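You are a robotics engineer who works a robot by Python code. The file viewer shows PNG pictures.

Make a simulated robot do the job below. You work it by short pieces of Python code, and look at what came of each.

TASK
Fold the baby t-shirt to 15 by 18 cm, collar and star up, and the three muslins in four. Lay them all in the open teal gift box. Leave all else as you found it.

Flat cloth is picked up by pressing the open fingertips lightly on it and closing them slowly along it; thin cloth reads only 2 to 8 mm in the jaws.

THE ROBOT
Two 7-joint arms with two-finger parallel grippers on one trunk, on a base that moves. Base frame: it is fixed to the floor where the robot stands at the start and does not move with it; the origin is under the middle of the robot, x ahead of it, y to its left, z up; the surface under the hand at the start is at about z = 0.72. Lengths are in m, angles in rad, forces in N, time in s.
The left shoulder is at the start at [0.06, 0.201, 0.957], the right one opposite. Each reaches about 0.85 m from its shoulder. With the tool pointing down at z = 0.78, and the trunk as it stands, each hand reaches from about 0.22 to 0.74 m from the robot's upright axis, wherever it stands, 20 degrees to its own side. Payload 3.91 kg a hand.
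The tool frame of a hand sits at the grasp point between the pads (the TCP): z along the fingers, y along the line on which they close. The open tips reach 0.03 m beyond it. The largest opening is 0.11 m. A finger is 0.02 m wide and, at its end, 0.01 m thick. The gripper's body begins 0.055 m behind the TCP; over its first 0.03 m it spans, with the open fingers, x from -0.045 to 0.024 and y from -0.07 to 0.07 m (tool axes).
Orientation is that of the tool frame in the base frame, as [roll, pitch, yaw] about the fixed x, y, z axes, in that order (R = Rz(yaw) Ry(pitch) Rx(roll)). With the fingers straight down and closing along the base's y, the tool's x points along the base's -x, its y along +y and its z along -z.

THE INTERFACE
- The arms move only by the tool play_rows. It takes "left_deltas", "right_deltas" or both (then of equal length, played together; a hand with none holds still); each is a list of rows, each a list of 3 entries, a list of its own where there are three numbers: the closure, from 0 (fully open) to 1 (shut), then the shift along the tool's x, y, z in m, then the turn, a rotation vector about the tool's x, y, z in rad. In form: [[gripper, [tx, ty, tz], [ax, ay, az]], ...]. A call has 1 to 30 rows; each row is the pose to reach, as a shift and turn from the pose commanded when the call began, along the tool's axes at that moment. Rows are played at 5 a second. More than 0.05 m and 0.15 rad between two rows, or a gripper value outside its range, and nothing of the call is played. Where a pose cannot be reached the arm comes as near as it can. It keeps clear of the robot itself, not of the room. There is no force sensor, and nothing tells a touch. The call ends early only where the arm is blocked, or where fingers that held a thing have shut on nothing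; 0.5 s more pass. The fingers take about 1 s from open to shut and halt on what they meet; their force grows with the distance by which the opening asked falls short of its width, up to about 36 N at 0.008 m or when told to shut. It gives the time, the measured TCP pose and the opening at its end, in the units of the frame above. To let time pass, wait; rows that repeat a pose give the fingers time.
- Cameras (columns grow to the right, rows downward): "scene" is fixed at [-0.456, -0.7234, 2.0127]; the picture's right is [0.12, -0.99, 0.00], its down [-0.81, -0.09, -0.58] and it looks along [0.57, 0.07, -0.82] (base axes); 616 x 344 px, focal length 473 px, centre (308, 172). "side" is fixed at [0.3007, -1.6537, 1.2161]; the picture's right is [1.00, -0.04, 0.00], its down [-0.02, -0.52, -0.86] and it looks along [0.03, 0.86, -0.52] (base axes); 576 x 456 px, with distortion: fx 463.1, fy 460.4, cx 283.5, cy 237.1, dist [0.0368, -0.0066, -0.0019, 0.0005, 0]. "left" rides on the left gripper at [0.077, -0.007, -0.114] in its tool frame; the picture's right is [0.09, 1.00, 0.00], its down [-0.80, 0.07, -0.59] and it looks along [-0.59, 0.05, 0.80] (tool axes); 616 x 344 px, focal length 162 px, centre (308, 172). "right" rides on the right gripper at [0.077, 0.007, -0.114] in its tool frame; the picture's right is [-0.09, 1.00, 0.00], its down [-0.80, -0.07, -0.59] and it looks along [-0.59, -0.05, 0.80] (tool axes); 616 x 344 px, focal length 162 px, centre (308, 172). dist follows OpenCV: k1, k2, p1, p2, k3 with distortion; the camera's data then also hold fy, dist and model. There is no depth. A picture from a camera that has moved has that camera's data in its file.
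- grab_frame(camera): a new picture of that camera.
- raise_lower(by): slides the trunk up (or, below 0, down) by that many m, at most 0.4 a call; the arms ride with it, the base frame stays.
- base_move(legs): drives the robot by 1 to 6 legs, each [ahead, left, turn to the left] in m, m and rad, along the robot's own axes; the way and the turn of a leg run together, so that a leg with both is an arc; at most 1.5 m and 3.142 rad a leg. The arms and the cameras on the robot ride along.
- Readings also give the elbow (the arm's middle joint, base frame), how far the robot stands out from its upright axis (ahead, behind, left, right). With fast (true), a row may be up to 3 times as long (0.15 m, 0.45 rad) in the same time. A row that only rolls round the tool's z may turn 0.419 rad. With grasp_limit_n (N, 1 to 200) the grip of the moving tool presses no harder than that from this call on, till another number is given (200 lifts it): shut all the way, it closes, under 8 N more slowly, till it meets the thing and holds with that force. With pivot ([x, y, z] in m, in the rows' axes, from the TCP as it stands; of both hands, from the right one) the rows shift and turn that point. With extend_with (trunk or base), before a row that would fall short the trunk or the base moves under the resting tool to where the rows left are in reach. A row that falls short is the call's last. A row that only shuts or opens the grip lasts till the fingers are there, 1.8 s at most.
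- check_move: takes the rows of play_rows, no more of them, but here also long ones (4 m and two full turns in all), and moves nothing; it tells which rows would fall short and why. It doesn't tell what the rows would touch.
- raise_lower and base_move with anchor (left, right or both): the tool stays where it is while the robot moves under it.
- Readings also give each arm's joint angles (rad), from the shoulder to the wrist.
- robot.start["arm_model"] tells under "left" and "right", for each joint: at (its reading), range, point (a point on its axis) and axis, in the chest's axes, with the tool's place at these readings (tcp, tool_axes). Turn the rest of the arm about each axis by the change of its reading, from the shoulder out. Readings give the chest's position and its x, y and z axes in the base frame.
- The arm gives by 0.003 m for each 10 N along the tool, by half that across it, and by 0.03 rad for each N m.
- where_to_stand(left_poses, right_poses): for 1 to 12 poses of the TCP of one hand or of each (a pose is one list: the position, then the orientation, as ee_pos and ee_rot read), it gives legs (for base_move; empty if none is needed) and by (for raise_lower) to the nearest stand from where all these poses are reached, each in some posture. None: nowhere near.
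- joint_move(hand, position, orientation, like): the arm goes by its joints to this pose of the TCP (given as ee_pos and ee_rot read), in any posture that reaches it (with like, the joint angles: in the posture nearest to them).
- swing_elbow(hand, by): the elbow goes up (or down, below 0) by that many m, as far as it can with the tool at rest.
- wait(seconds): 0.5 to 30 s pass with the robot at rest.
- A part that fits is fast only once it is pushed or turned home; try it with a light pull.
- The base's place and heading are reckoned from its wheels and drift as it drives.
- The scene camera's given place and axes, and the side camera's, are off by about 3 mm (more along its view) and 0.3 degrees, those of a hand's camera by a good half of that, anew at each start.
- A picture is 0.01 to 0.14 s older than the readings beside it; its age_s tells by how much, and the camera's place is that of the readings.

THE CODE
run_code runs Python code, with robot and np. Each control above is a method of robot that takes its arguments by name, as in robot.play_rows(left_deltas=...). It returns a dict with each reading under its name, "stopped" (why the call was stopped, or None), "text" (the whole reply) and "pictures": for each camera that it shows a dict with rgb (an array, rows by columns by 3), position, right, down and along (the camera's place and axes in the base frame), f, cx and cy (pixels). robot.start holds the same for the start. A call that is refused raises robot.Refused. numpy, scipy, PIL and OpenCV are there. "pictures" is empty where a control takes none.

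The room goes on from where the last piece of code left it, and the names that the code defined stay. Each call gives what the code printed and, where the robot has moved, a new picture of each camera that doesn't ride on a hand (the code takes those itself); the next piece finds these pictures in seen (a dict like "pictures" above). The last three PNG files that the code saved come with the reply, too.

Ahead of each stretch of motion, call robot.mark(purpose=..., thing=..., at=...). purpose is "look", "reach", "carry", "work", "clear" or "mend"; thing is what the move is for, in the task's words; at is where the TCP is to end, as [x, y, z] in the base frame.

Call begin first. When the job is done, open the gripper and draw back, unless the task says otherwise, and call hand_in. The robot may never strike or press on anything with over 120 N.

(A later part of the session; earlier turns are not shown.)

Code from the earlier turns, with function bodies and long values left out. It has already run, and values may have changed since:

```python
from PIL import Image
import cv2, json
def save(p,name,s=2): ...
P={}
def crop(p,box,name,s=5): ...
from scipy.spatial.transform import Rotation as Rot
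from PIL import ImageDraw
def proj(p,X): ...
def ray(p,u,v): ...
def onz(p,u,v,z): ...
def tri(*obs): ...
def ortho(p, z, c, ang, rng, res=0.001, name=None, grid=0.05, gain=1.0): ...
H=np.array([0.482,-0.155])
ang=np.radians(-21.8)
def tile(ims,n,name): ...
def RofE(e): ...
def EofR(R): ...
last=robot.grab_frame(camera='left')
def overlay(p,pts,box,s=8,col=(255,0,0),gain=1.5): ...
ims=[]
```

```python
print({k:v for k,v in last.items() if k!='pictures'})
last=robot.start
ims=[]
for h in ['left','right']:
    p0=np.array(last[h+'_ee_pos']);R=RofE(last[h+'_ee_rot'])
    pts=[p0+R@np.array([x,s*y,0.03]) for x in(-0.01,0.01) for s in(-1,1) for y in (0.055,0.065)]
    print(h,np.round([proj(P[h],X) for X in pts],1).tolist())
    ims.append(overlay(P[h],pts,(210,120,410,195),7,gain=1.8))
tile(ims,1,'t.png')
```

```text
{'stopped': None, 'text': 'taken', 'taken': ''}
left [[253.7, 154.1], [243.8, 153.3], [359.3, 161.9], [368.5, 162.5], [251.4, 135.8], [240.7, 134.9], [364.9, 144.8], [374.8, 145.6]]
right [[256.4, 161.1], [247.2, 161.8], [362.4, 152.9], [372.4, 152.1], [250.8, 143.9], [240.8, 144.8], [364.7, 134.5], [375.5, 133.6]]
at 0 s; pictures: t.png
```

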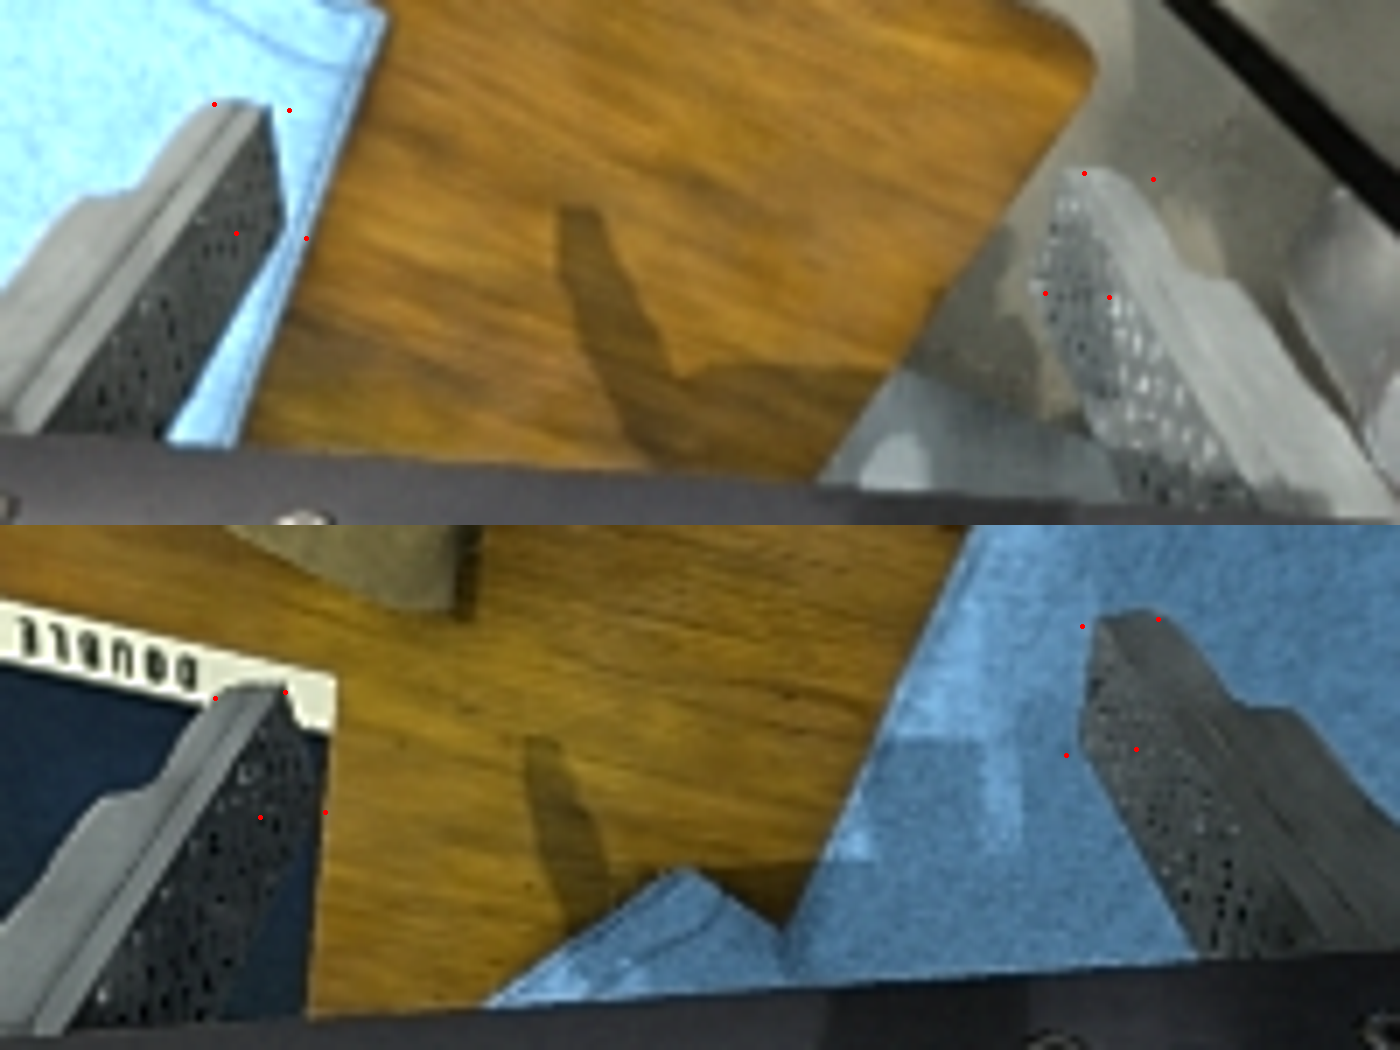

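```python
import time
R0=np.array([[-1,0,0],[0,1,0],[0,0,-1.]])
def Rz(a): return Rot.from_euler('z',a).as_matrix()
def Rv(v): return Rot.from_rotvec(v).as_matrix()
CORR={'left':np.array([0.0023,0.0007,-0.0006]),'right':np.array([-0.0012,0.0008,0.0027])}
CROT={'left':np.zeros(3),'right':np.zeros(3)}
def fix(p,h):
    q=dict(p); q['raw']=p.get('raw',p); r=q['raw']; q['h']=h
    if h in CORR:
        M=np.stack([r['right'],r['down'],r['along']],1)
        q['position']=r['position']+M@CORR[h]
        M=M@Rv(CROT[h]); q['right'],q['down'],q['along']=M.T
    return q
ALL=[]
def grab(c):
    p=fix(robot.grab_frame(camera=c)['pictures'][c],c); ALL.append(p); return p
P0={c:fix(P[c],c) for c in P}
cmd={}; grip={'left':0.0,'right':0.0}; ST={'r':robot.start}
def sync(r,hands=('left','right')):
    for h in hands: cmd[h]=(np.array(r[h+'_ee_pos'],float),RofE(r[h+'_ee_rot']))
sync(robot.start)
class Fr:
    def __init__(s,c,ang): s.c=np.array(c,float)[:2]; s.ang=ang; s.R=Rz(ang)
    def w(s,a,b,z): return np.array([s.c[0],s.c[1],0])+s.R@np.array([a,b,z])
    def l(s,X): return s.R.T@(np.asarray(X,float)-np.array([s.c[0],s.c[1],0]))
def show(r,F=None):
    ST['r']=r
    print('t',r['time'],'stopped',r['stopped'],'base',np.round(r['robot x, y, heading'],4),'chest z',round(r['chest position'][2],3))
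    for h in ('left','right'):
        p=np.array(r[h+'_ee_pos']);R=RofE(r[h+'_ee_rot']); tip=p+0.03*R[:,2]
        e=p-cmd[h][0]; er=Rot.from_matrix(R@cmd[h][1].T).as_rotvec()
        print(' ',h,'tip',np.round(F.l(tip) if F else tip,4),'w',r[h+'_grip_width'],'err',np.round((F.R.T@e if F else e)*1000,1),'rot',np.round(er,3),'q',np.round(r[h+'_joint angles'],2))
def leg_to(x,y,th,cur=None):
    x0,y0,t0=cur if cur is not None else ST['r']['robot x, y, heading']
    d=Rz(-t0)[:2,:2]@np.array([x-x0,y-y0]); w=th-t0
    if abs(w)>1e-6:
        V=np.array([[np.sin(w),-(1-np.cos(w))],[1-np.cos(w),np.sin(w)]])/w; d=np.linalg.solve(V,d)
    return [float(d[0]),float(d[1]),float(w)]
def rows_of(h,traj):
    p0,Rc=cmd[h]
    return [[float(np.clip(g,0,1)),(Rc.T@(p-p0)).tolist(),Rot.from_matrix(Rc.T@R).as_rotvec().tolist()] for p,R,g in traj]
def steps(h,traj):
    p,R=cmd[h]; m=[0,0]
    for q,Q,g in traj:
        m=[max(m[0],np.linalg.norm(q-p)),max(m[1],Rot.from_matrix(R.T@Q).magnitude())]; p,R=q,Q
    return np.round(m,3)
def play(left=None,right=None,F=None,free=False,**kw):
    T={h:t for h,t in (('left',left),('right',right)) if t}
    n=max(len(t) for t in T.values())
    for h in T: T[h]=T[h]+[T[h][-1]]*(n-len(T[h]))
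    for i in range(0,n,30):
        a={h+'_deltas':rows_of(h,T[h][i:i+30]) for h in T}
        r=robot.play_rows(**a,**kw)
        for h in T:
            p,R,g=T[h][i:i+30][-1]; cmd[h]=(p,R); grip[h]=g
        if r['stopped']: print('STOPPED',r['text']); break
    show(r,F)
    if free or r['stopped']: sync(r,T.keys())
    return r
def check(left=None,right=None):
    T={h:t for h,t in (('left',left),('right',right)) if t}
    n=max(len(t) for t in T.values())
    for h in T: T[h]=T[h]+[T[h][-1]]*(n-len(T[h]))
    idx=list(range(n)) if n<=30 else sorted(set(np.linspace(0,n-1,30).round().astype(int)))
    r=robot.check_move(**{h+'_deltas':rows_of(h,[T[h][i] for i in idx]) for h in T})
    print('check:',r['text'],{h:steps(h,T[h]) for h in T},n)
def cl(w): return 1-w/0.11
def tcp(tip,R): return np.asarray(tip)-0.03*R[:,2]
def lerp(A,B,n,ease=True):
    out=[]; rv=Rot.from_matrix(A[1].T@B[1]).as_rotvec()
    for i in range(1,n+1):
        s=i/n
        if ease: s=0.5*s+0.5*(0.5-0.5*np.cos(np.pi*s))
        out.append((A[0]+(B[0]-A[0])*s,A[1]@Rv(rv*s),A[2]+(B[2]-A[2])*s))
    return out
def cur(h): return (cmd[h][0],cmd[h][1],grip[h])
def nrows(A,B,v=0.035,w=0.11):
    return int(max(1,np.ceil(np.linalg.norm(A[0]-B[0])/v),np.ceil(Rot.from_matrix(A[1].T@B[1]).magnitude()/w)))
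def mark(purpose,thing,at): robot.mark(purpose=purpose,thing=thing,at=[float(x) for x in at])
S=Fr(H,ang)
tgt=S.w(-0.36,0,0)
leg=leg_to(tgt[0],tgt[1],ang); print(tgt,leg)
mark('reach','baby t-shirt',S.w(0.25,-0.185,0.755))
r=robot.base_move(legs=[leg]); sync(r); show(r,S); print(r['text'])
P={c:grab(c) for c in ['left','right','side','scene']}
tile([ortho(P[c],0.724,H,ang,(-0.1,0.45,-0.32,0.32),0.001,None,gain=1.3) for c in ['left','right','side','scene']],2,'t.png')
```

```text
[ 0.1477451  -0.02130758  0.        ] [0.14713430232072358, 0.007165226327478408, -0.37848177693476387]
t 1.9 stopped None base [ 0.1418 -0.0194 -0.378 ] chest z 0.957
  left tip [0.1494 0.038  0.8393] w 0.11 err [0. 0. 0.] rot [0. 0. 0.] q [-0.44  0.78 -0.05  1.42 -0.32  1.1   0.57]
  right tip [ 0.1223 -0.3735  0.8346] w 0.11 err [0. 0. 0.] rot [0. 0. 0.] q [ 0.19  0.49 -0.13  1.52 -0.31  1.05 -0.16]
time: 1.9
left_ee_pos: [0.6349, -0.1753, 0.8693]
left_ee_rot: [3.14, -0.003, 2.763]
left_grip_width: 0.11
left_joint angles: [-0.436, 0.784, -0.047, 1.417, -0.323, 1.103, 0.571]
left_elbow: [0.471, 0.053, 1.216]
right_ee_pos: [0.4569, -0.5473, 0.8646]
right_ee_rot: [3.14, -0.002, 2.761]
right_grip_width: 0.11
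right_joint angles: [0.188, 0.489, -0.133, 1.524, -0.312, 1.047, -0.155]
right_elbow: [0.223, -0.408, 1.227]
trunk travel left (down, up): [-0.401, 0.189]
robot x, y, heading: [0.1418, -0.0194, -0.378]
stands out: [0.57, 0.29, 0.29, 0.44]
chest position: [0.1467, -0.0216, 0.9568]
chest axes: [[0.9288, -0.3706, -0.0024], [0.3706, 0.9288, 0.0009], [0.0019, -0.0017, 1.0]]
at 2 s; pictures: scene, side, t.png
```

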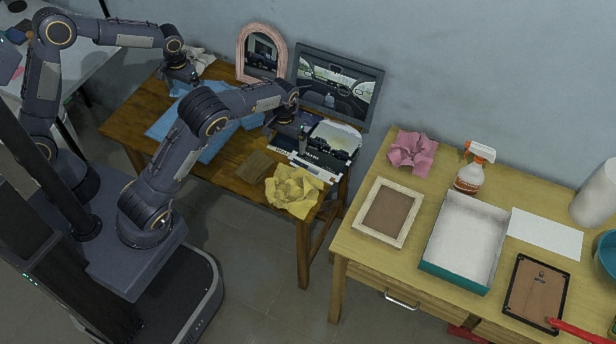

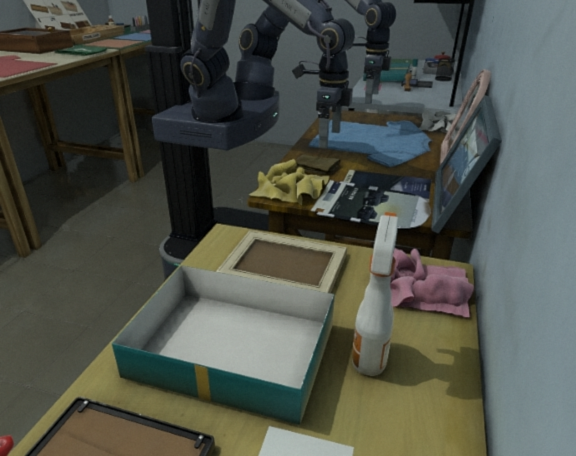

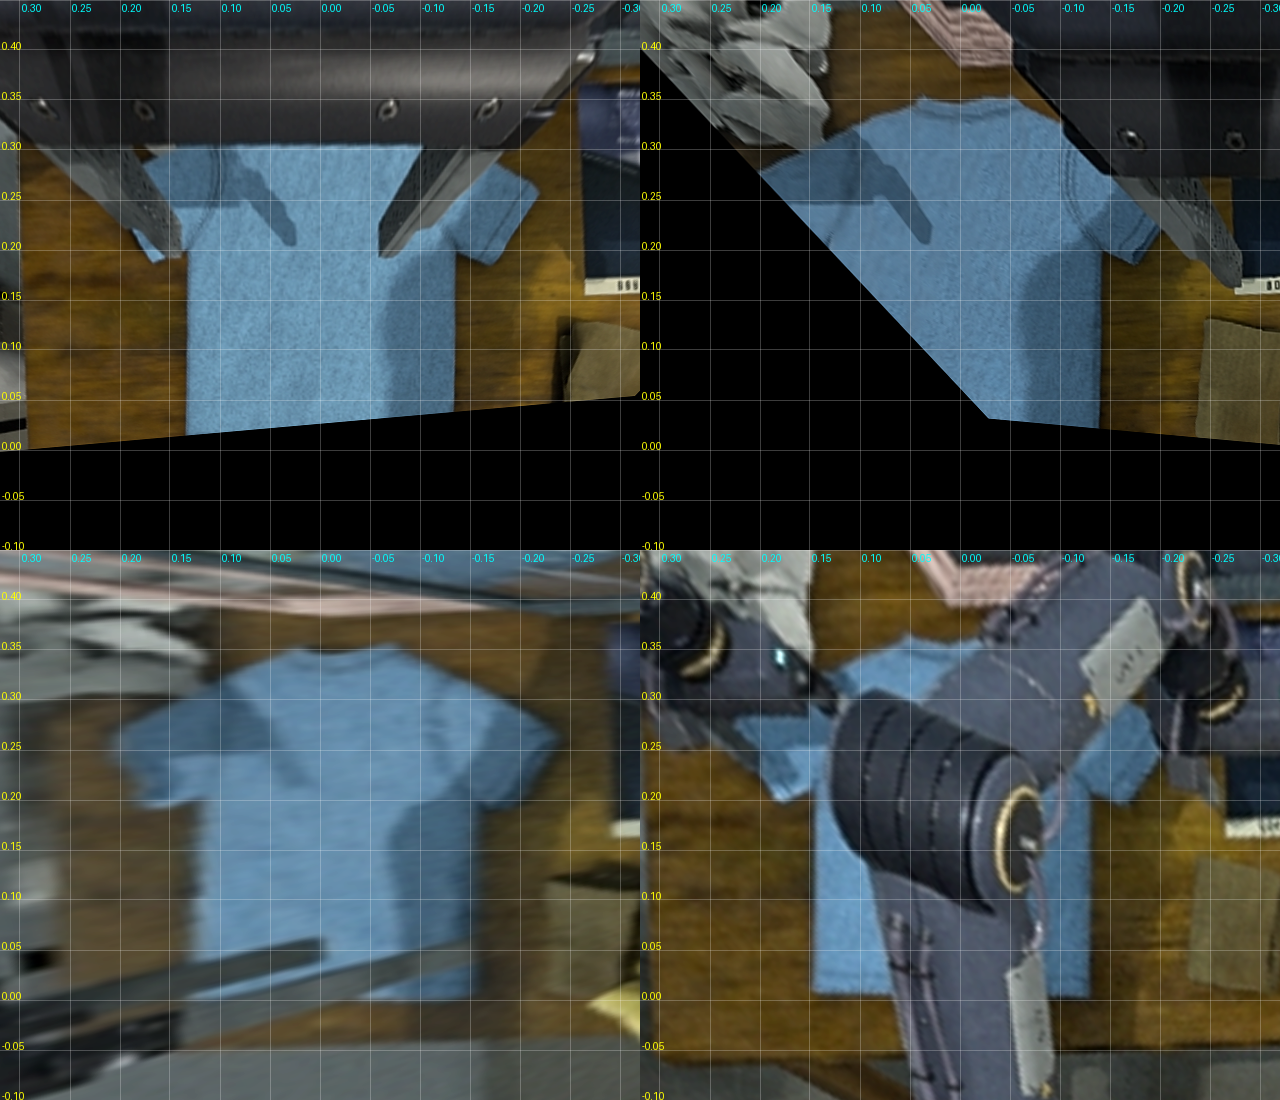

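```python
RS=S.R@R0
def pose(F,a,b,z,w,yaw=0,tilt=(0,0,0)):
    R=F.R@Rv(np.array(tilt,float))@Rz(yaw)@R0
    return (tcp(F.w(a,b,z),R),R,cl(w))
gL=pose(S,0.018,-0.114,0.750,0.032); gR=pose(S,0.245,-0.184,0.750,0.036)
tl=lerp(cur('left'),gL,9); tr=lerp(cur('right'),gR,9)
check(tl,tr)
mark('reach','baby t-shirt',gR[0]-[0,0,0.028])
r=play(tl,tr,S)
P1=P
P={c:grab(c) for c in ['left','right','side']}
tile([ortho(P['left'],0.721,H,ang,(-0.08,0.16,-0.26,0.06),0.0005,None,0.02,gain=1.3),ortho(P['right'],0.721,H,ang,(0.14,0.38,-0.32,0.0),0.0005,None,0.02,gain=1.5)],2,'t.png')
crop(P['side'],(0,0,200,130),'c1.png',7)
```

```text
check: every row is in reach {'left': array([0.031, 0.001]), 'right': array([0.034, 0.   ])} 9
t 4.8 stopped None base [ 0.1419 -0.0193 -0.376 ] chest z 0.957
  left tip [ 0.0166 -0.1131  0.7504] w 0.0318 err [-1.4  0.8  0.4] rot [ 0.004  0.001 -0.   ] q [-0.79  0.98 -0.04  1.62 -0.3   0.81  1.01]
  right tip [ 0.2437 -0.1841  0.7514] w 0.036 err [-1.3 -0.2  1.4] rot [ 0.003 -0.001 -0.   ] q [-0.1   0.98 -0.1   1.15 -0.3   1.05  0.2 ]
at 5 s; pictures: scene, side, t.png, c1.png
```

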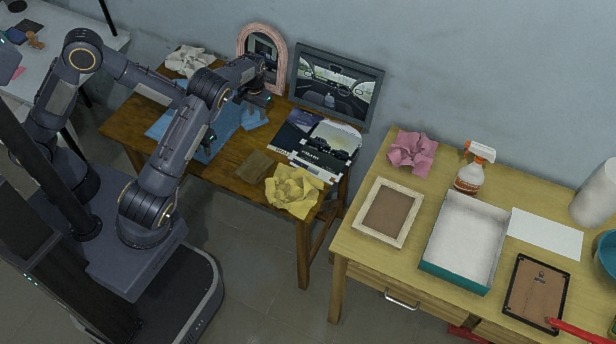

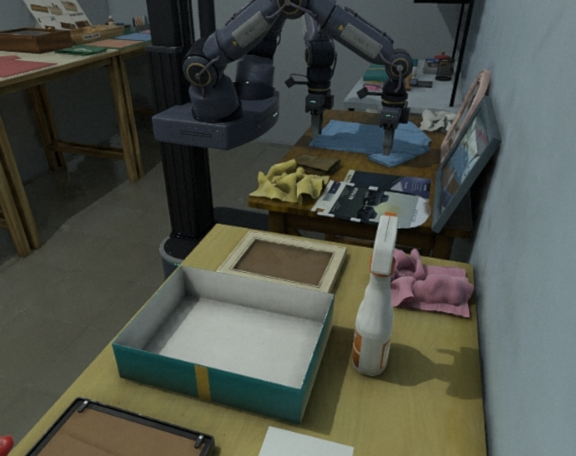

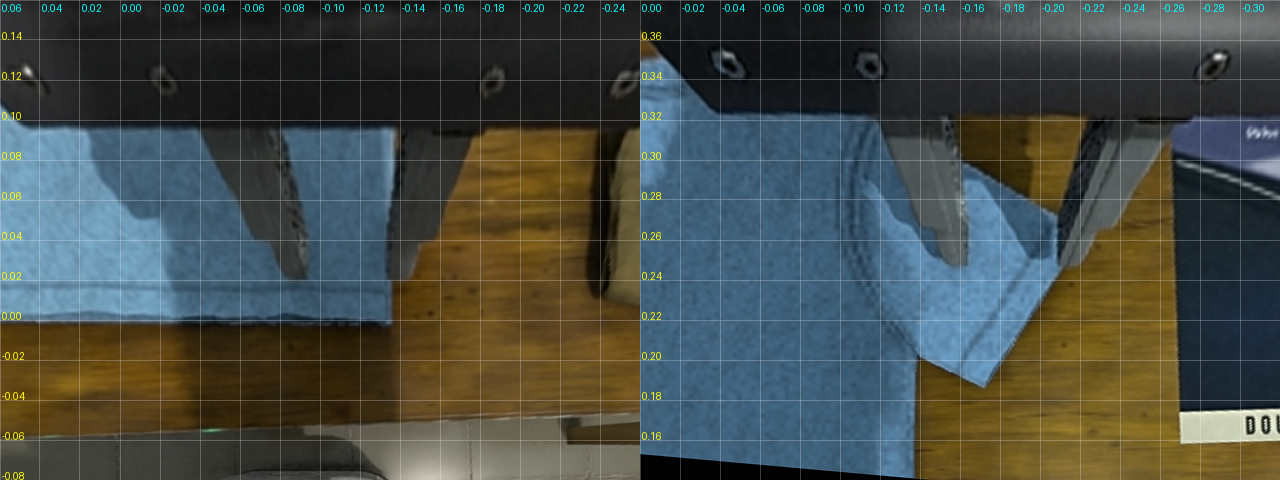

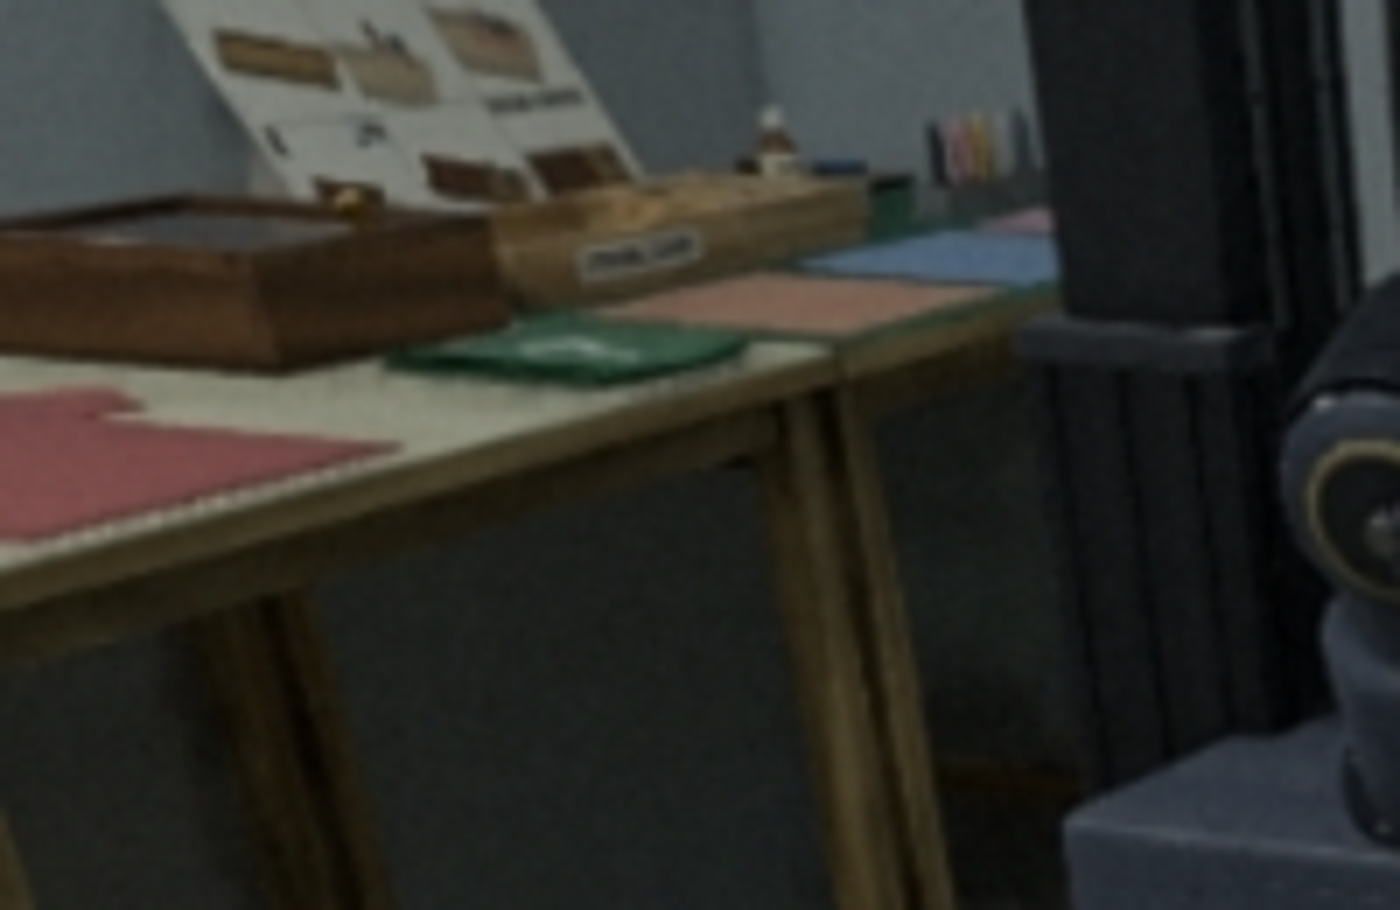

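```python
def hp(I,s1=1.5,s2=10):
    g=np.asarray(I.convert('L'),np.float32); g=np.log(g+10)
    return cv2.GaussianBlur(g,(0,0),s1)-cv2.GaussianBlur(g,(0,0),s2)
def zscan(p,q,F,rng,zs):
    out=[]
    for z in zs:
        a=hp(ortho(p,z,F.c,F.ang,rng,0.001,None,0));b=hp(ortho(q,z,F.c,F.ang,rng,0.001,None,0))
        m=5; res=cv2.matchTemplate(a,b[m:-m,m:-m],cv2.TM_CCOEFF_NORMED)
        _,mx,_,loc=cv2.minMaxLoc(res)
        out.append((round(z,4),round(float(res[m,m]),2),round(mx,2),loc[0]-m,loc[1]-m))
    return out
zs=np.arange(0.712,0.730,0.002)
print('R-R',zscan(P1['right'],P['right'],S,(0.165,0.24,-0.25,-0.11),zs))
print('R-L',zscan(P1['left'],P['right'],S,(0.165,0.215,-0.29,-0.13),zs))
print('L0-L',zscan(P0['left'],P['left'],S,(-0.04,0.015,-0.15,0.04),zs))
print('R0-L',zscan(P0['right'],P['left'],S,(-0.04,0.015,-0.2,0.04),zs))
print('R1-L',zscan(P1['right'],P['left'],S,(0.03,0.09,-0.23,-0.185),zs))
```

```text
R-R [(np.float64(0.712), 0.17, 0.6, -5, -3), (np.float64(0.714), 0.29, 0.61, -5, -3), (np.float64(0.716), 0.44, 0.61, -3, -2), (np.float64(0.718), 0.56, 0.62, -2, -1), (np.float64(0.72), 0.61, 0.61, -1, -1), (np.float64(0.722), 0.61, 0.61, 1, 1), (np.float64(0.724), 0.59, 0.61, 2, 1), (np.float64(0.726), 0.56, 0.61, 3, 2), (np.float64(0.728), 0.52, 0.6, 5, 3), (np.float64(0.73), 0.42, 0.59, 5, 3)]
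R-L [(np.float64(0.712), 0.33, 0.78, 5, -2), (np.float64(0.714), 0.51, 0.81, 5, -1), (np.float64(0.716), 0.68, 0.83, 3, 0), (np.float64(0.718), 0.8, 0.84, 2, 0), (np.float64(0.72), 0.83, 0.86, 0, 1), (np.float64(0.722), 0.77, 0.87, -1, 2), (np.float64(0.724), 0.64, 0.88, -3, 2), (np.float64(0.726), 0.49, 0.89, -4, 3), (np.float64(0.728), 0.36, 0.89, -5, 4), (np.float64(0.73), 0.24, 0.85, -5, 4)]
L0-L [(np.float64(0.712), 0.64, 0.67, -5, -1), (np.float64(0.714), 0.65, 0.67, -5, 0), (np.float64(0.716), 0.65, 0.66, -5, 0), (np.float64(0.718), 0.65, 0.66, -5, 0), (np.float64(0.72), 0.64, 0.66, -5, 0), (np.float64(0.722), 0.63, 0.66, -5, 0), (np.float64(0.724), 0.61, 0.66, -5, 1), (np.float64(0.726), 0.59, 0.65, -5, 1), (np.float64(0.728), 0.56, 0.63, -5, 1), (np.float64(0.73), 0.53, 0.61, -5, 1)]
R0-L [(np.float64(0.712), 0.56, 0.88, -5, 3), (np.float64(0.714), 0.69, 0.88, -4, 2), (np.float64(0.716), 0.79, 0.89, -3, 2), (np.float64(0.718), 0.86, 0.89, -2, 1), (np.float64(0.72), 0.9, 0.9, -1, 0), (np.float64(0.722), 0.89, 0.9, 0, -1), (np.float64(0.724), 0.84, 0.9, 0, -1), (np.float64(0.726), 0.75, 0.9, 1, -2), (np.float64(0.728), 0.63, 0.91, 2, -3), (np.float64(0.73), 0.49, 0.91, 3, -4)]
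R1-L [(np.float64(0.712), 0.66, 0.9, -4, 2), (np.float64(0.714), 0.84, 0.92, -3, 1), (np.float64(0.716), 0.92, 0.93, -1, 0), (np.float64(0.718), 0.84, 0.93, 0, -1), (np.float64(0.72), 0.61, 0.93, 3, -3), (np.float64(0.722), 0.31, 0.93, 4, -4), (np.float64(0.724), 0.04, 0.92, 5, -5), (np.float64(0.726), -0.16, 0.81, 5, -5), (np.float64(0.728), -0.26, 0.58, 5, -5), (np.float64(0.73), -0.26, 0.36, -4, -5)]
at 5 s; pictures: none, as the robot has not moved
```

```python
sync(ST['r'])
gL=pose(S,0.017,-0.112,0.7195,0.032); gR=pose(S,0.246,-0.184,0.7195,0.036)
r=play(lerp(cur('left'),gL,4),lerp(cur('right'),gR,4),S)
def hands(box=(208,90,408,200),s=5,gain=1.5,name='h.png',which=('left','right')):
    ims=[]
    for h in which:
        P[h]=grab(h); ims.append(overlay(P[h],[],box,s,gain=gain).rotate(180))
    tile(ims,1,name)
hands()
```

```text
t 6.0 stopped None base [ 0.1419 -0.0193 -0.378 ] chest z 0.957
  left tip [ 0.0176 -0.112   0.7223] w 0.0318 err [0.5 0.  2.8] rot [-0.003 -0.002 -0.   ] q [-0.78  1.04 -0.05  1.63 -0.32  0.73  1.01]
  right tip [ 0.2461 -0.1844  0.7227] w 0.036 err [ 0.  -0.2  3.2] rot [-0.007 -0.    -0.   ] q [-0.09  1.04 -0.11  1.14 -0.31  1.    0.21]
at 6 s; pictures: scene, side, h.png
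```

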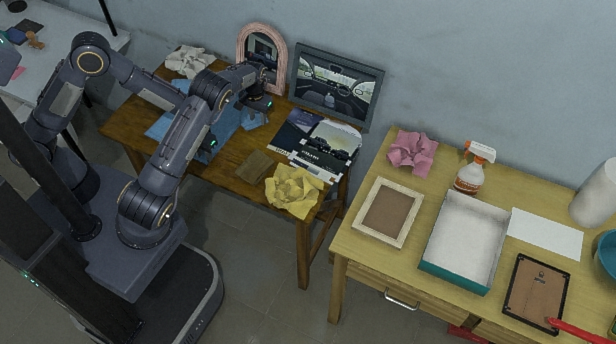

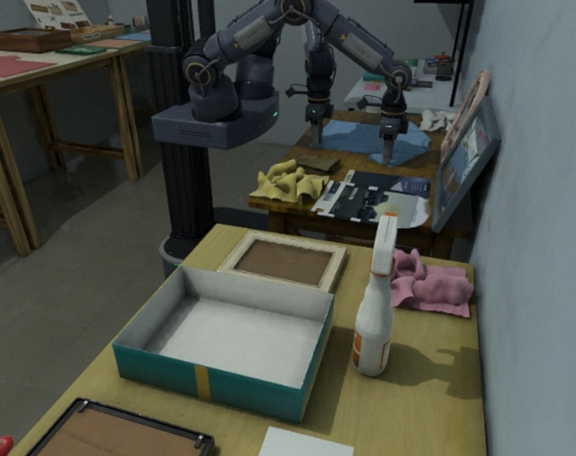

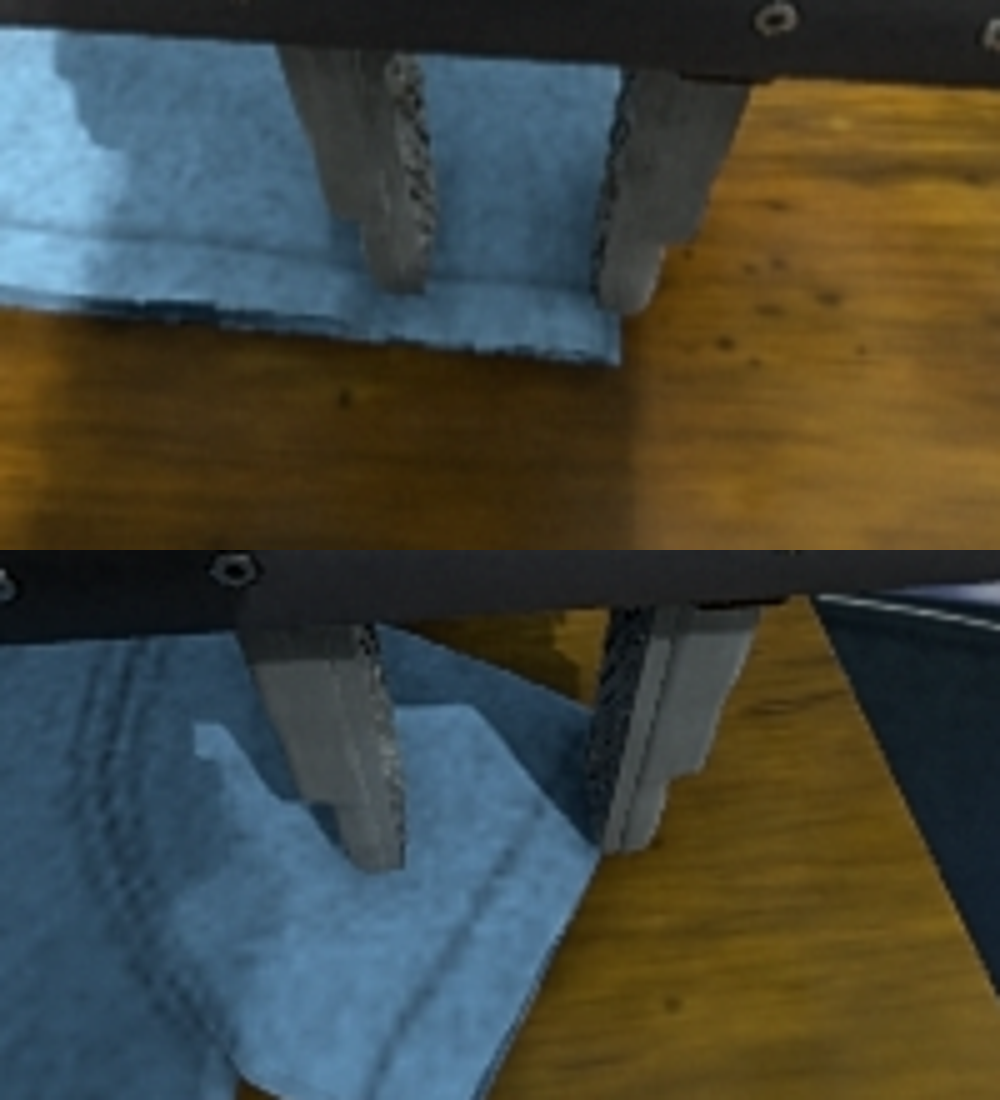

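```python
def pinch(h,shift,w0,n=8,dz=0.0,wend=0.005):
    # shift: unit world vector toward the finger that stays still
    p,R=cmd[h]; out=[]
    ws=list(np.linspace(w0,0,n+1)[1:])+[0]
    prev=[w0]+ws[:-1]
    for w,wp in zip(ws,prev):
        out.append((p+np.asarray(shift)*(w0-max(wp,wend))/2+np.array([0,0,dz]),R,cl(w)))
    return out
bdir=S.R[:,1]; adir=S.R[:,0]
mark('work','baby t-shirt',S.w(0.246,-0.168,0.752))
r=play(pinch('left',bdir,0.032,dz=0.001),pinch('right',bdir,0.036,dz=0.001),S)
hands()
```

```text
t 8.0 stopped None base [ 0.1419 -0.0194 -0.376 ] chest z 0.957
  left tip [ 0.0179 -0.0998  0.7225] w 0.0043 err [ 0.8 -1.1  2. ] rot [-0.008 -0.001 -0.   ] q [-0.77  1.02 -0.06  1.67 -0.32  0.71  1.  ]
  right tip [ 0.2474 -0.1696  0.7228] w 0.0045 err [ 1.2 -0.8  2.3] rot [-0.011 -0.005 -0.002] q [-0.12  1.05 -0.11  1.14 -0.31  0.99  0.24]
at 8 s; pictures: scene, side, h.png
```

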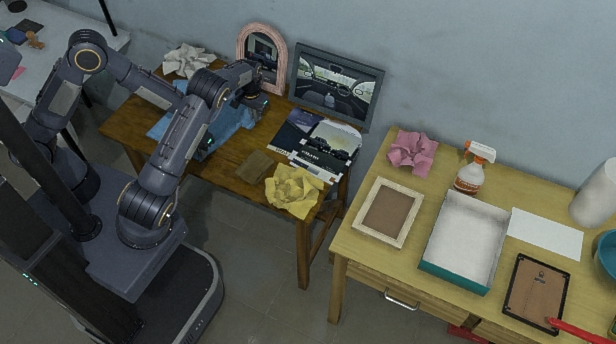

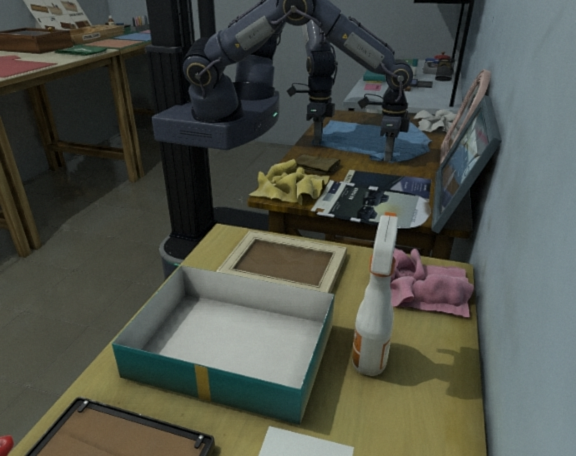

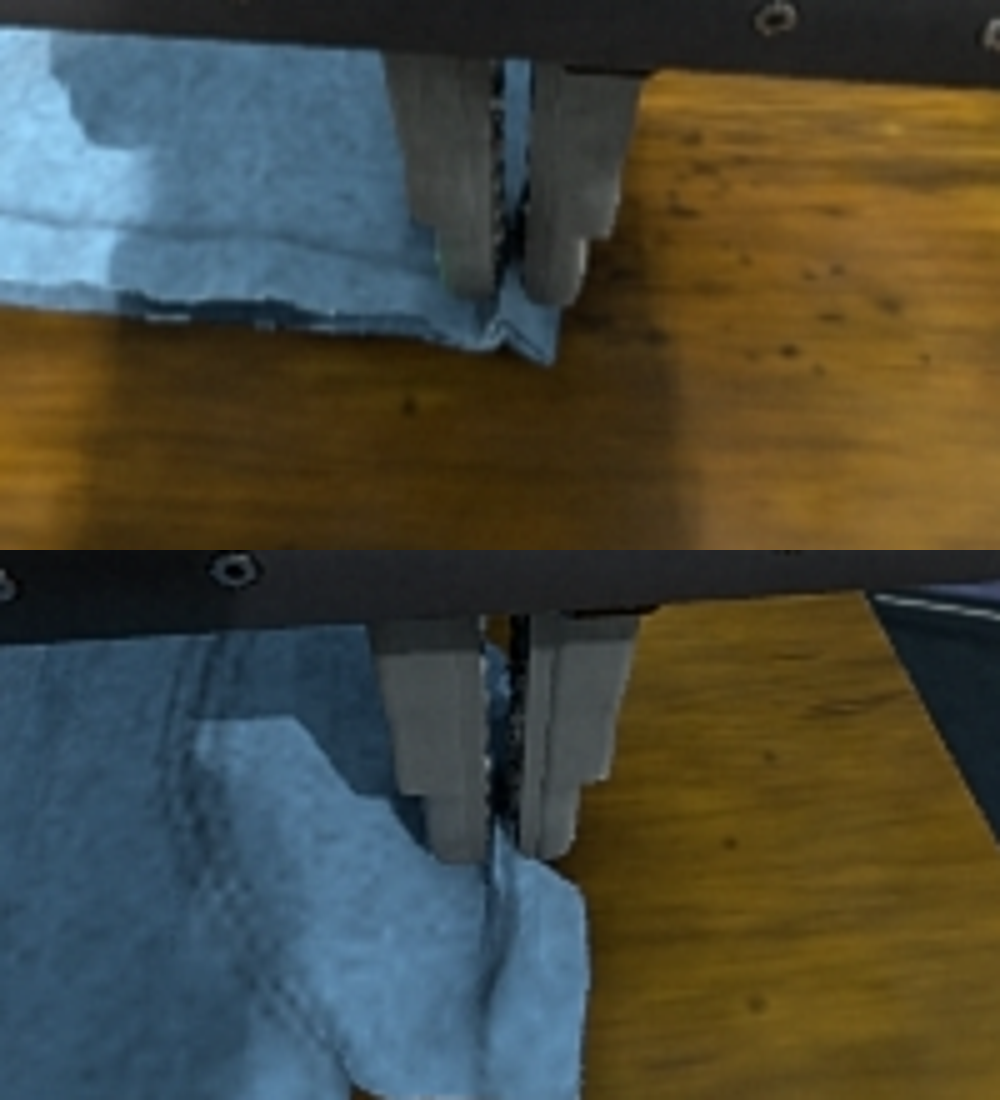

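```python
tile([ortho(P['left'],0.721,H,ang,(-0.06,0.12,-0.2,0.2),0.0004,None,0.02,gain=1.3),ortho(P['right'],0.721,H,ang,(0.14,0.38,-0.26,0.14),0.0004,None,0.02,gain=1.5)],1,'t.png')
P['side']=grab('side');P['scene']=grab('scene')
crop(P['side'],(295,100,455,180),'c1.png',9)
```

```text
at 8 s; pictures: t.png, c1.png
```

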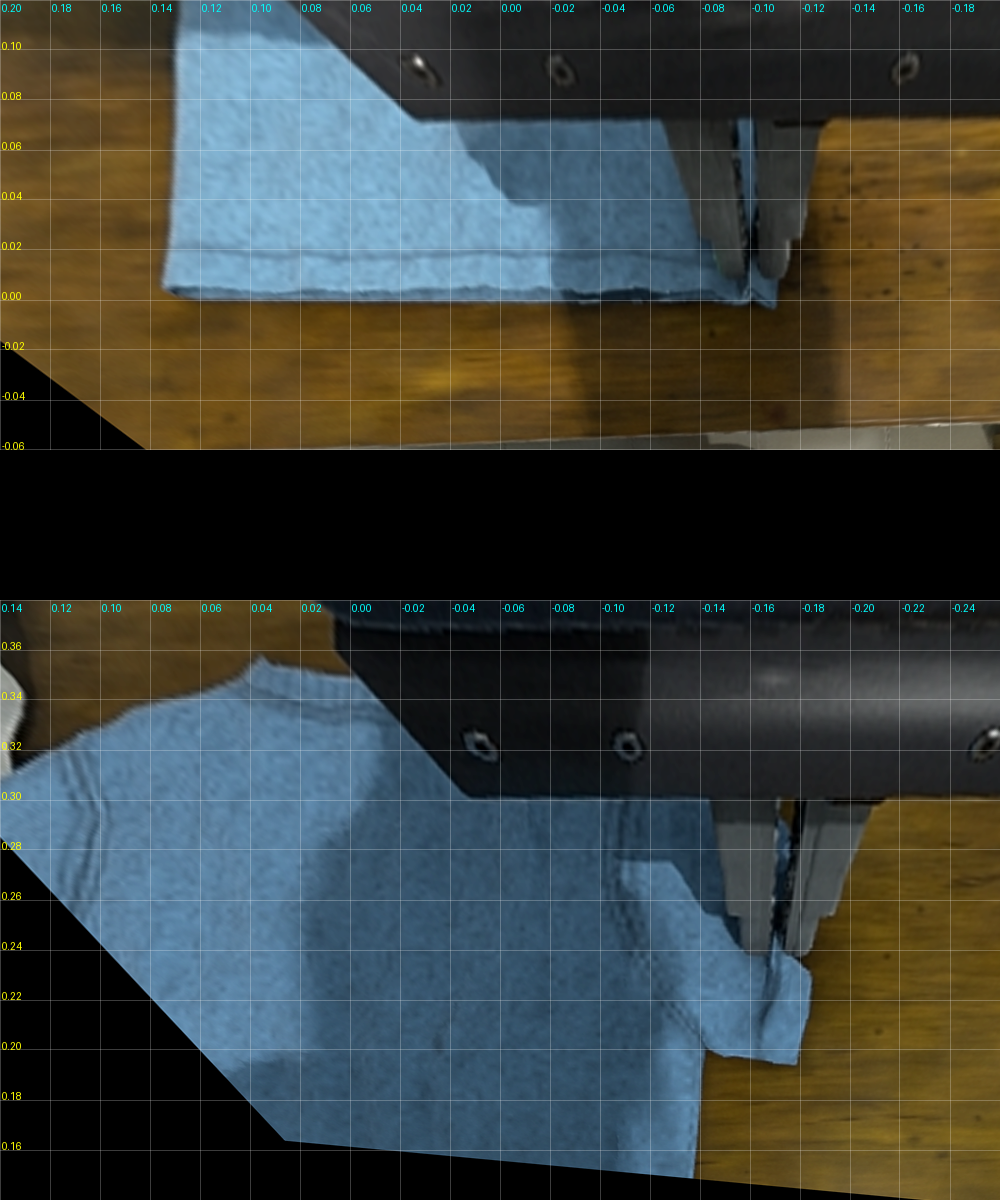

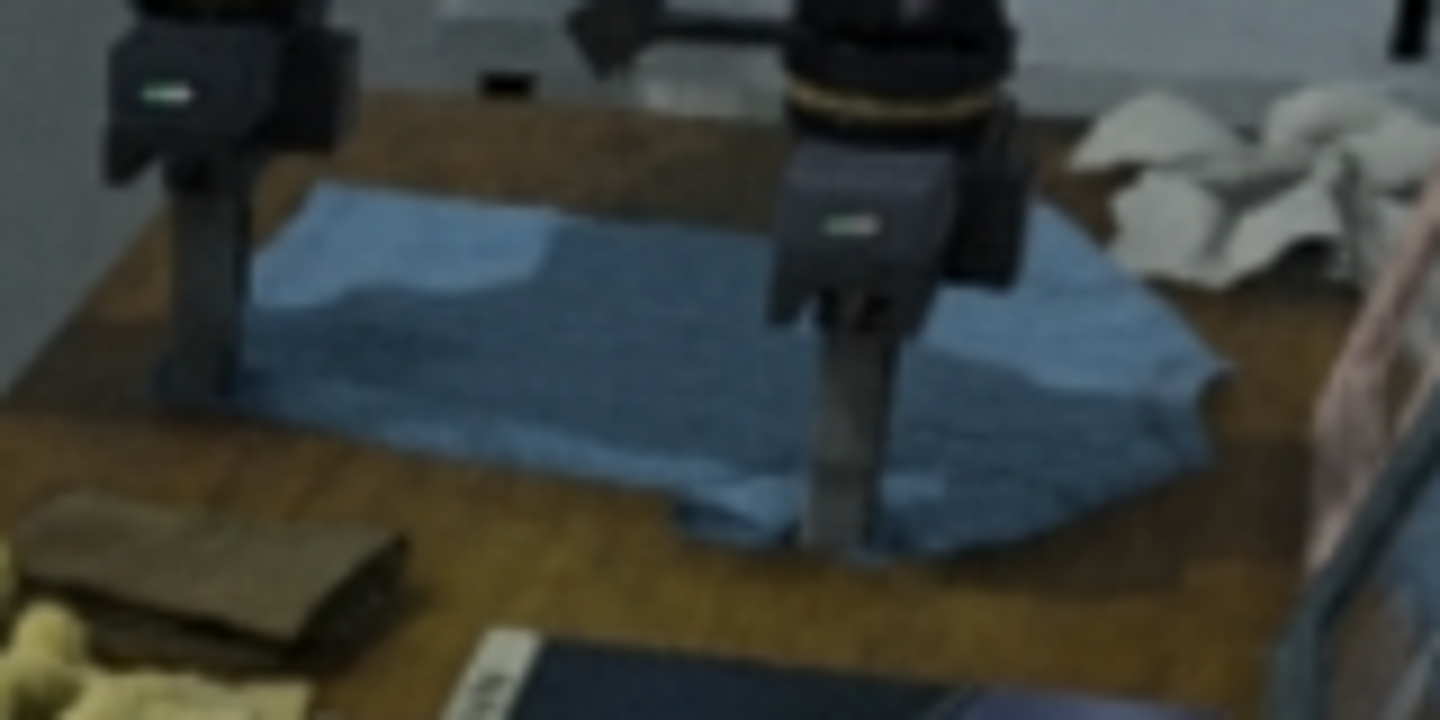

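```python
def tipof(h,F): 
    p,R=cmd[h]; return F.l(p+0.03*R[:,2])
def arc(h,F,end,hh,tilt,n=16,t0=0.1,t1=0.9):
    s0=tipof(h,F); end=np.array(end,float); Rs=cmd[h][1]; out=[]
    for i in range(1,n+1):
        s=i/n; s=0.6*s+0.4*(0.5-0.5*np.cos(np.pi*s)); ph=np.pi*s
        u=0.75*(1-np.cos(ph))/2+0.25*s
        X=s0+(end-s0)*u; X[2]+=hh*np.sin(ph)
        k=np.clip((s-t0)/(t1-t0),0,1)
        R=Rv(F.R@np.array(tilt,float)*k)@Rs
        out.append((tcp(F.w(*X),R),R,1.0))
    return out
tl=arc('left',S,(0.018,-0.058,0.738),0.022,(-0.7,0,0)); tr=arc('right',S,(0.247,0.010,0.739),0.066,(-0.7,0,0))
check(tl,tr)
mark('work','baby t-shirt',tr[-1][0])
r=play(tl,tr,S)
hands((108,20,508,220),3,1.4)
P['side']=grab('side');crop(P['side'],(295,100,455,180),'c1.png',9)
```

```text
check: right hand would fall short: row 14, 15, 16 (row 14: the arm would meet the other arm; short by 0.013 m and 0.035 rad; no clear posture reaches the last pose from here; it does with the base 0.071 m ahead and 0.071 to the left and the trunk moved by -0.15; with extend_with the robot looks for a place from which the rows are in reach) {'left': array([0.007, 0.067]), 'right': array([0.022, 0.067])} 16
t 12.0 stopped None base [ 0.1419 -0.0193 -0.376 ] chest z 0.957
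  left tip [ 0.0184 -0.0602  0.7431] w 0.004 err [ 0.4 -2.1  5.1] rot [-0.003 -0.003 -0.002] q [ 0.13  0.9   0.5   2.05 -0.21  0.19  0.39]
  right tip [ 0.2474 -0.0027  0.7654] w 0.004 err [  0.5 -13.5  27.1] rot [ 0.032 -0.011 -0.003] q [-0.56  1.67 -0.34  0.19 -0.53  1.81  0.52]
at 13 s; pictures: scene, side, h.png, c1.png
```

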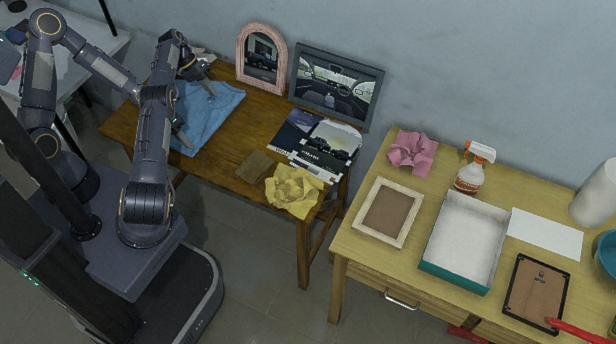

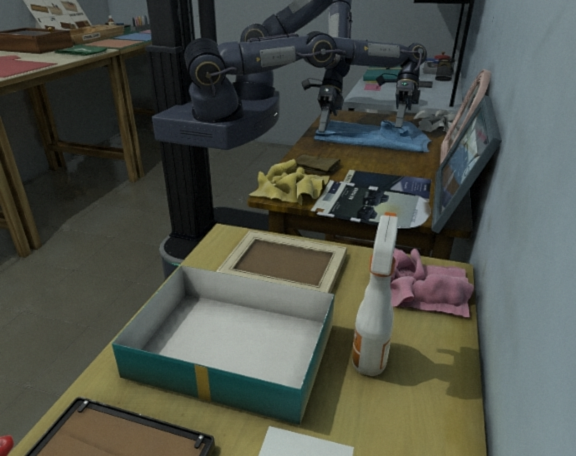

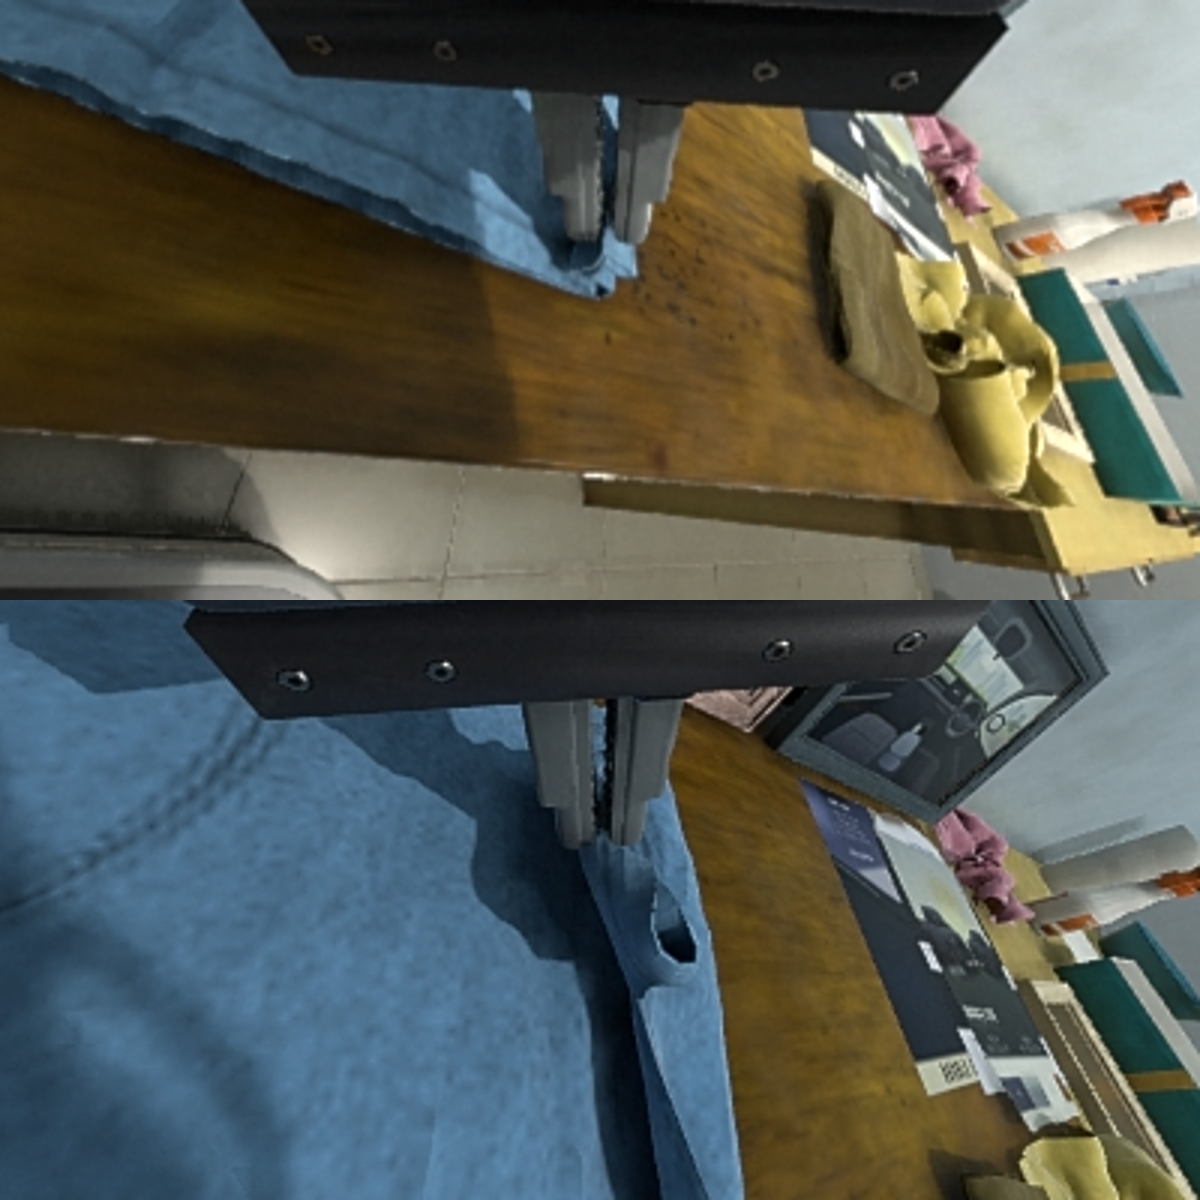

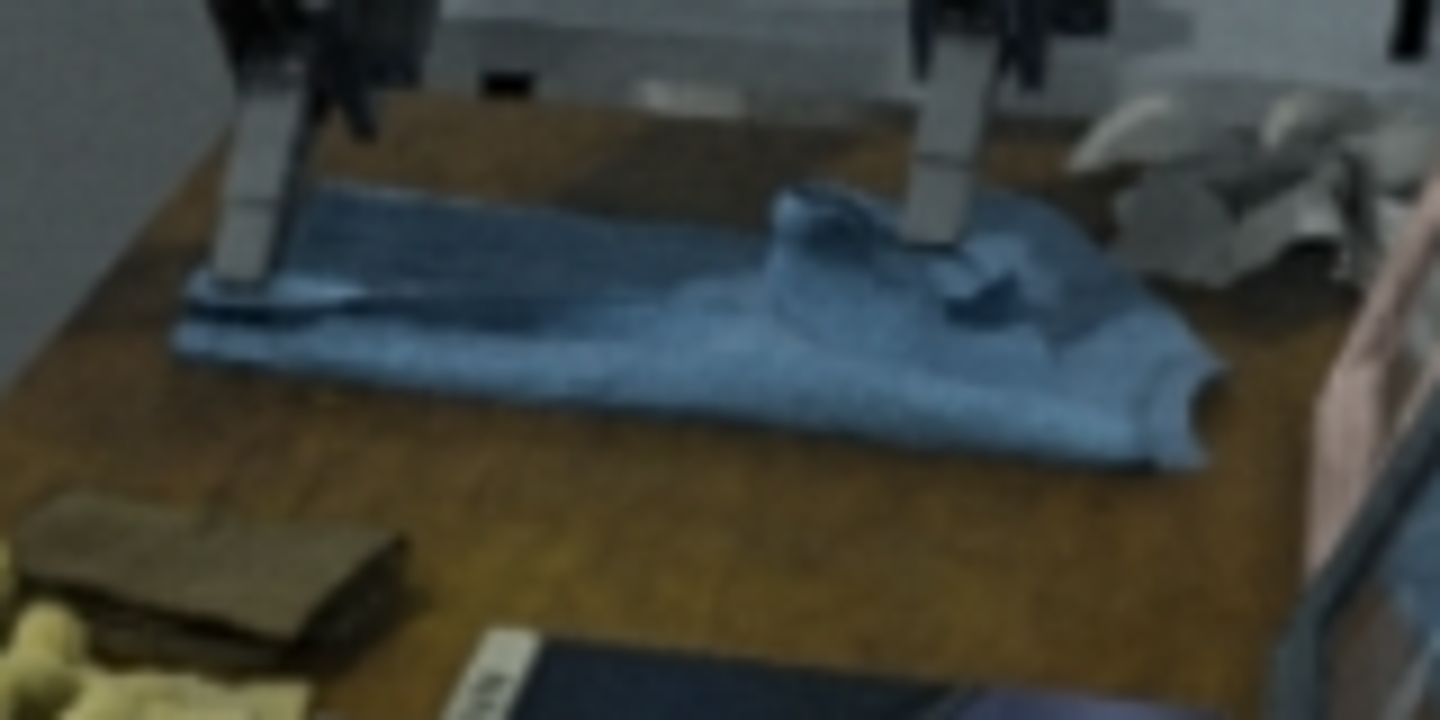

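```python
print(r['text'])
sync(r)
tile([ortho(P['left'],0.724,H,ang,(-0.06,0.12,-0.2,0.2),0.0004,None,0.02,gain=1.3),ortho(P['right'],0.724,H,ang,(0.10,0.38,-0.2,0.2),0.0004,None,0.02,gain=1.5)],1,'t.png')
P['scene']=grab('scene')
ortho(P['scene'],0.724,H,ang,(-0.06,0.40,-0.25,0.25),0.0005,'o1.png',0.02,gain=1.3)
for tilt in [(-0.5,0,0),(-0.55,-0.15,0),(-0.6,-0.25,0)]:
    gR=pose(S,0.247,0.010,0.739,0,tilt=tilt); gL=pose(S,0.018,-0.058,0.738,0,tilt=(-0.65,0,0))
    print(tilt); check(lerp(cur('left'),gL,4),lerp(cur('right'),gR,4))
```

```text
time: 12.0
left_ee_pos: [0.4839, -0.1997, 0.766]
left_ee_rot: [-2.44, 0.004, 2.759]
left_grip_width: 0.004
left_joint angles: [0.129, 0.901, 0.501, 2.046, -0.213, 0.194, 0.386]
left_elbow: [0.558, 0.144, 1.143]
right_ee_pos: [0.7177, -0.2322, 0.789]
right_ee_rot: [-2.475, -0.002, 2.758]
right_grip_width: 0.004
right_joint angles: [-0.559, 1.674, -0.339, 0.194, -0.529, 1.812, 0.518]
right_elbow: [0.457, -0.168, 0.986]
right hand out of reach, approached as far as the arm can: row 14 (row 14: the arm would meet the other arm; short by 0.013 m and 0.035 rad)
left joints allow a turn about the tool's z of: [4.363, -3.84]
right joints allow a turn about the tool's z of: [2.443, -3.491]
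trunk travel left (down, up): [-0.401, 0.189]
robot x, y, heading: [0.1419, -0.0193, -0.376]
stands out: [0.66, 0.29, 0.38, 0.3]
chest position: [0.1475, -0.0202, 0.9569]
chest axes: [[0.9288, -0.3705, -0.0025], [0.3705, 0.9288, -0.0007], [0.0026, -0.0003, 1.0]]
(-0.5, 0, 0)
check: every row is in reach {'left': array([0.001, 0.016]), 'right': array([0.008, 0.05 ])} 4
(-0.55, -0.15, 0)
check: every row is in reach {'left': array([0.001, 0.016]), 'right': array([0.008, 0.057])} 4
(-0.6, -0.25, 0)
check: every row is in reach {'left': array([0.001, 0.016]), 'right': array([0.009, 0.078])} 4
at 13 s; pictures: scene, side, t.png, o1.png
```

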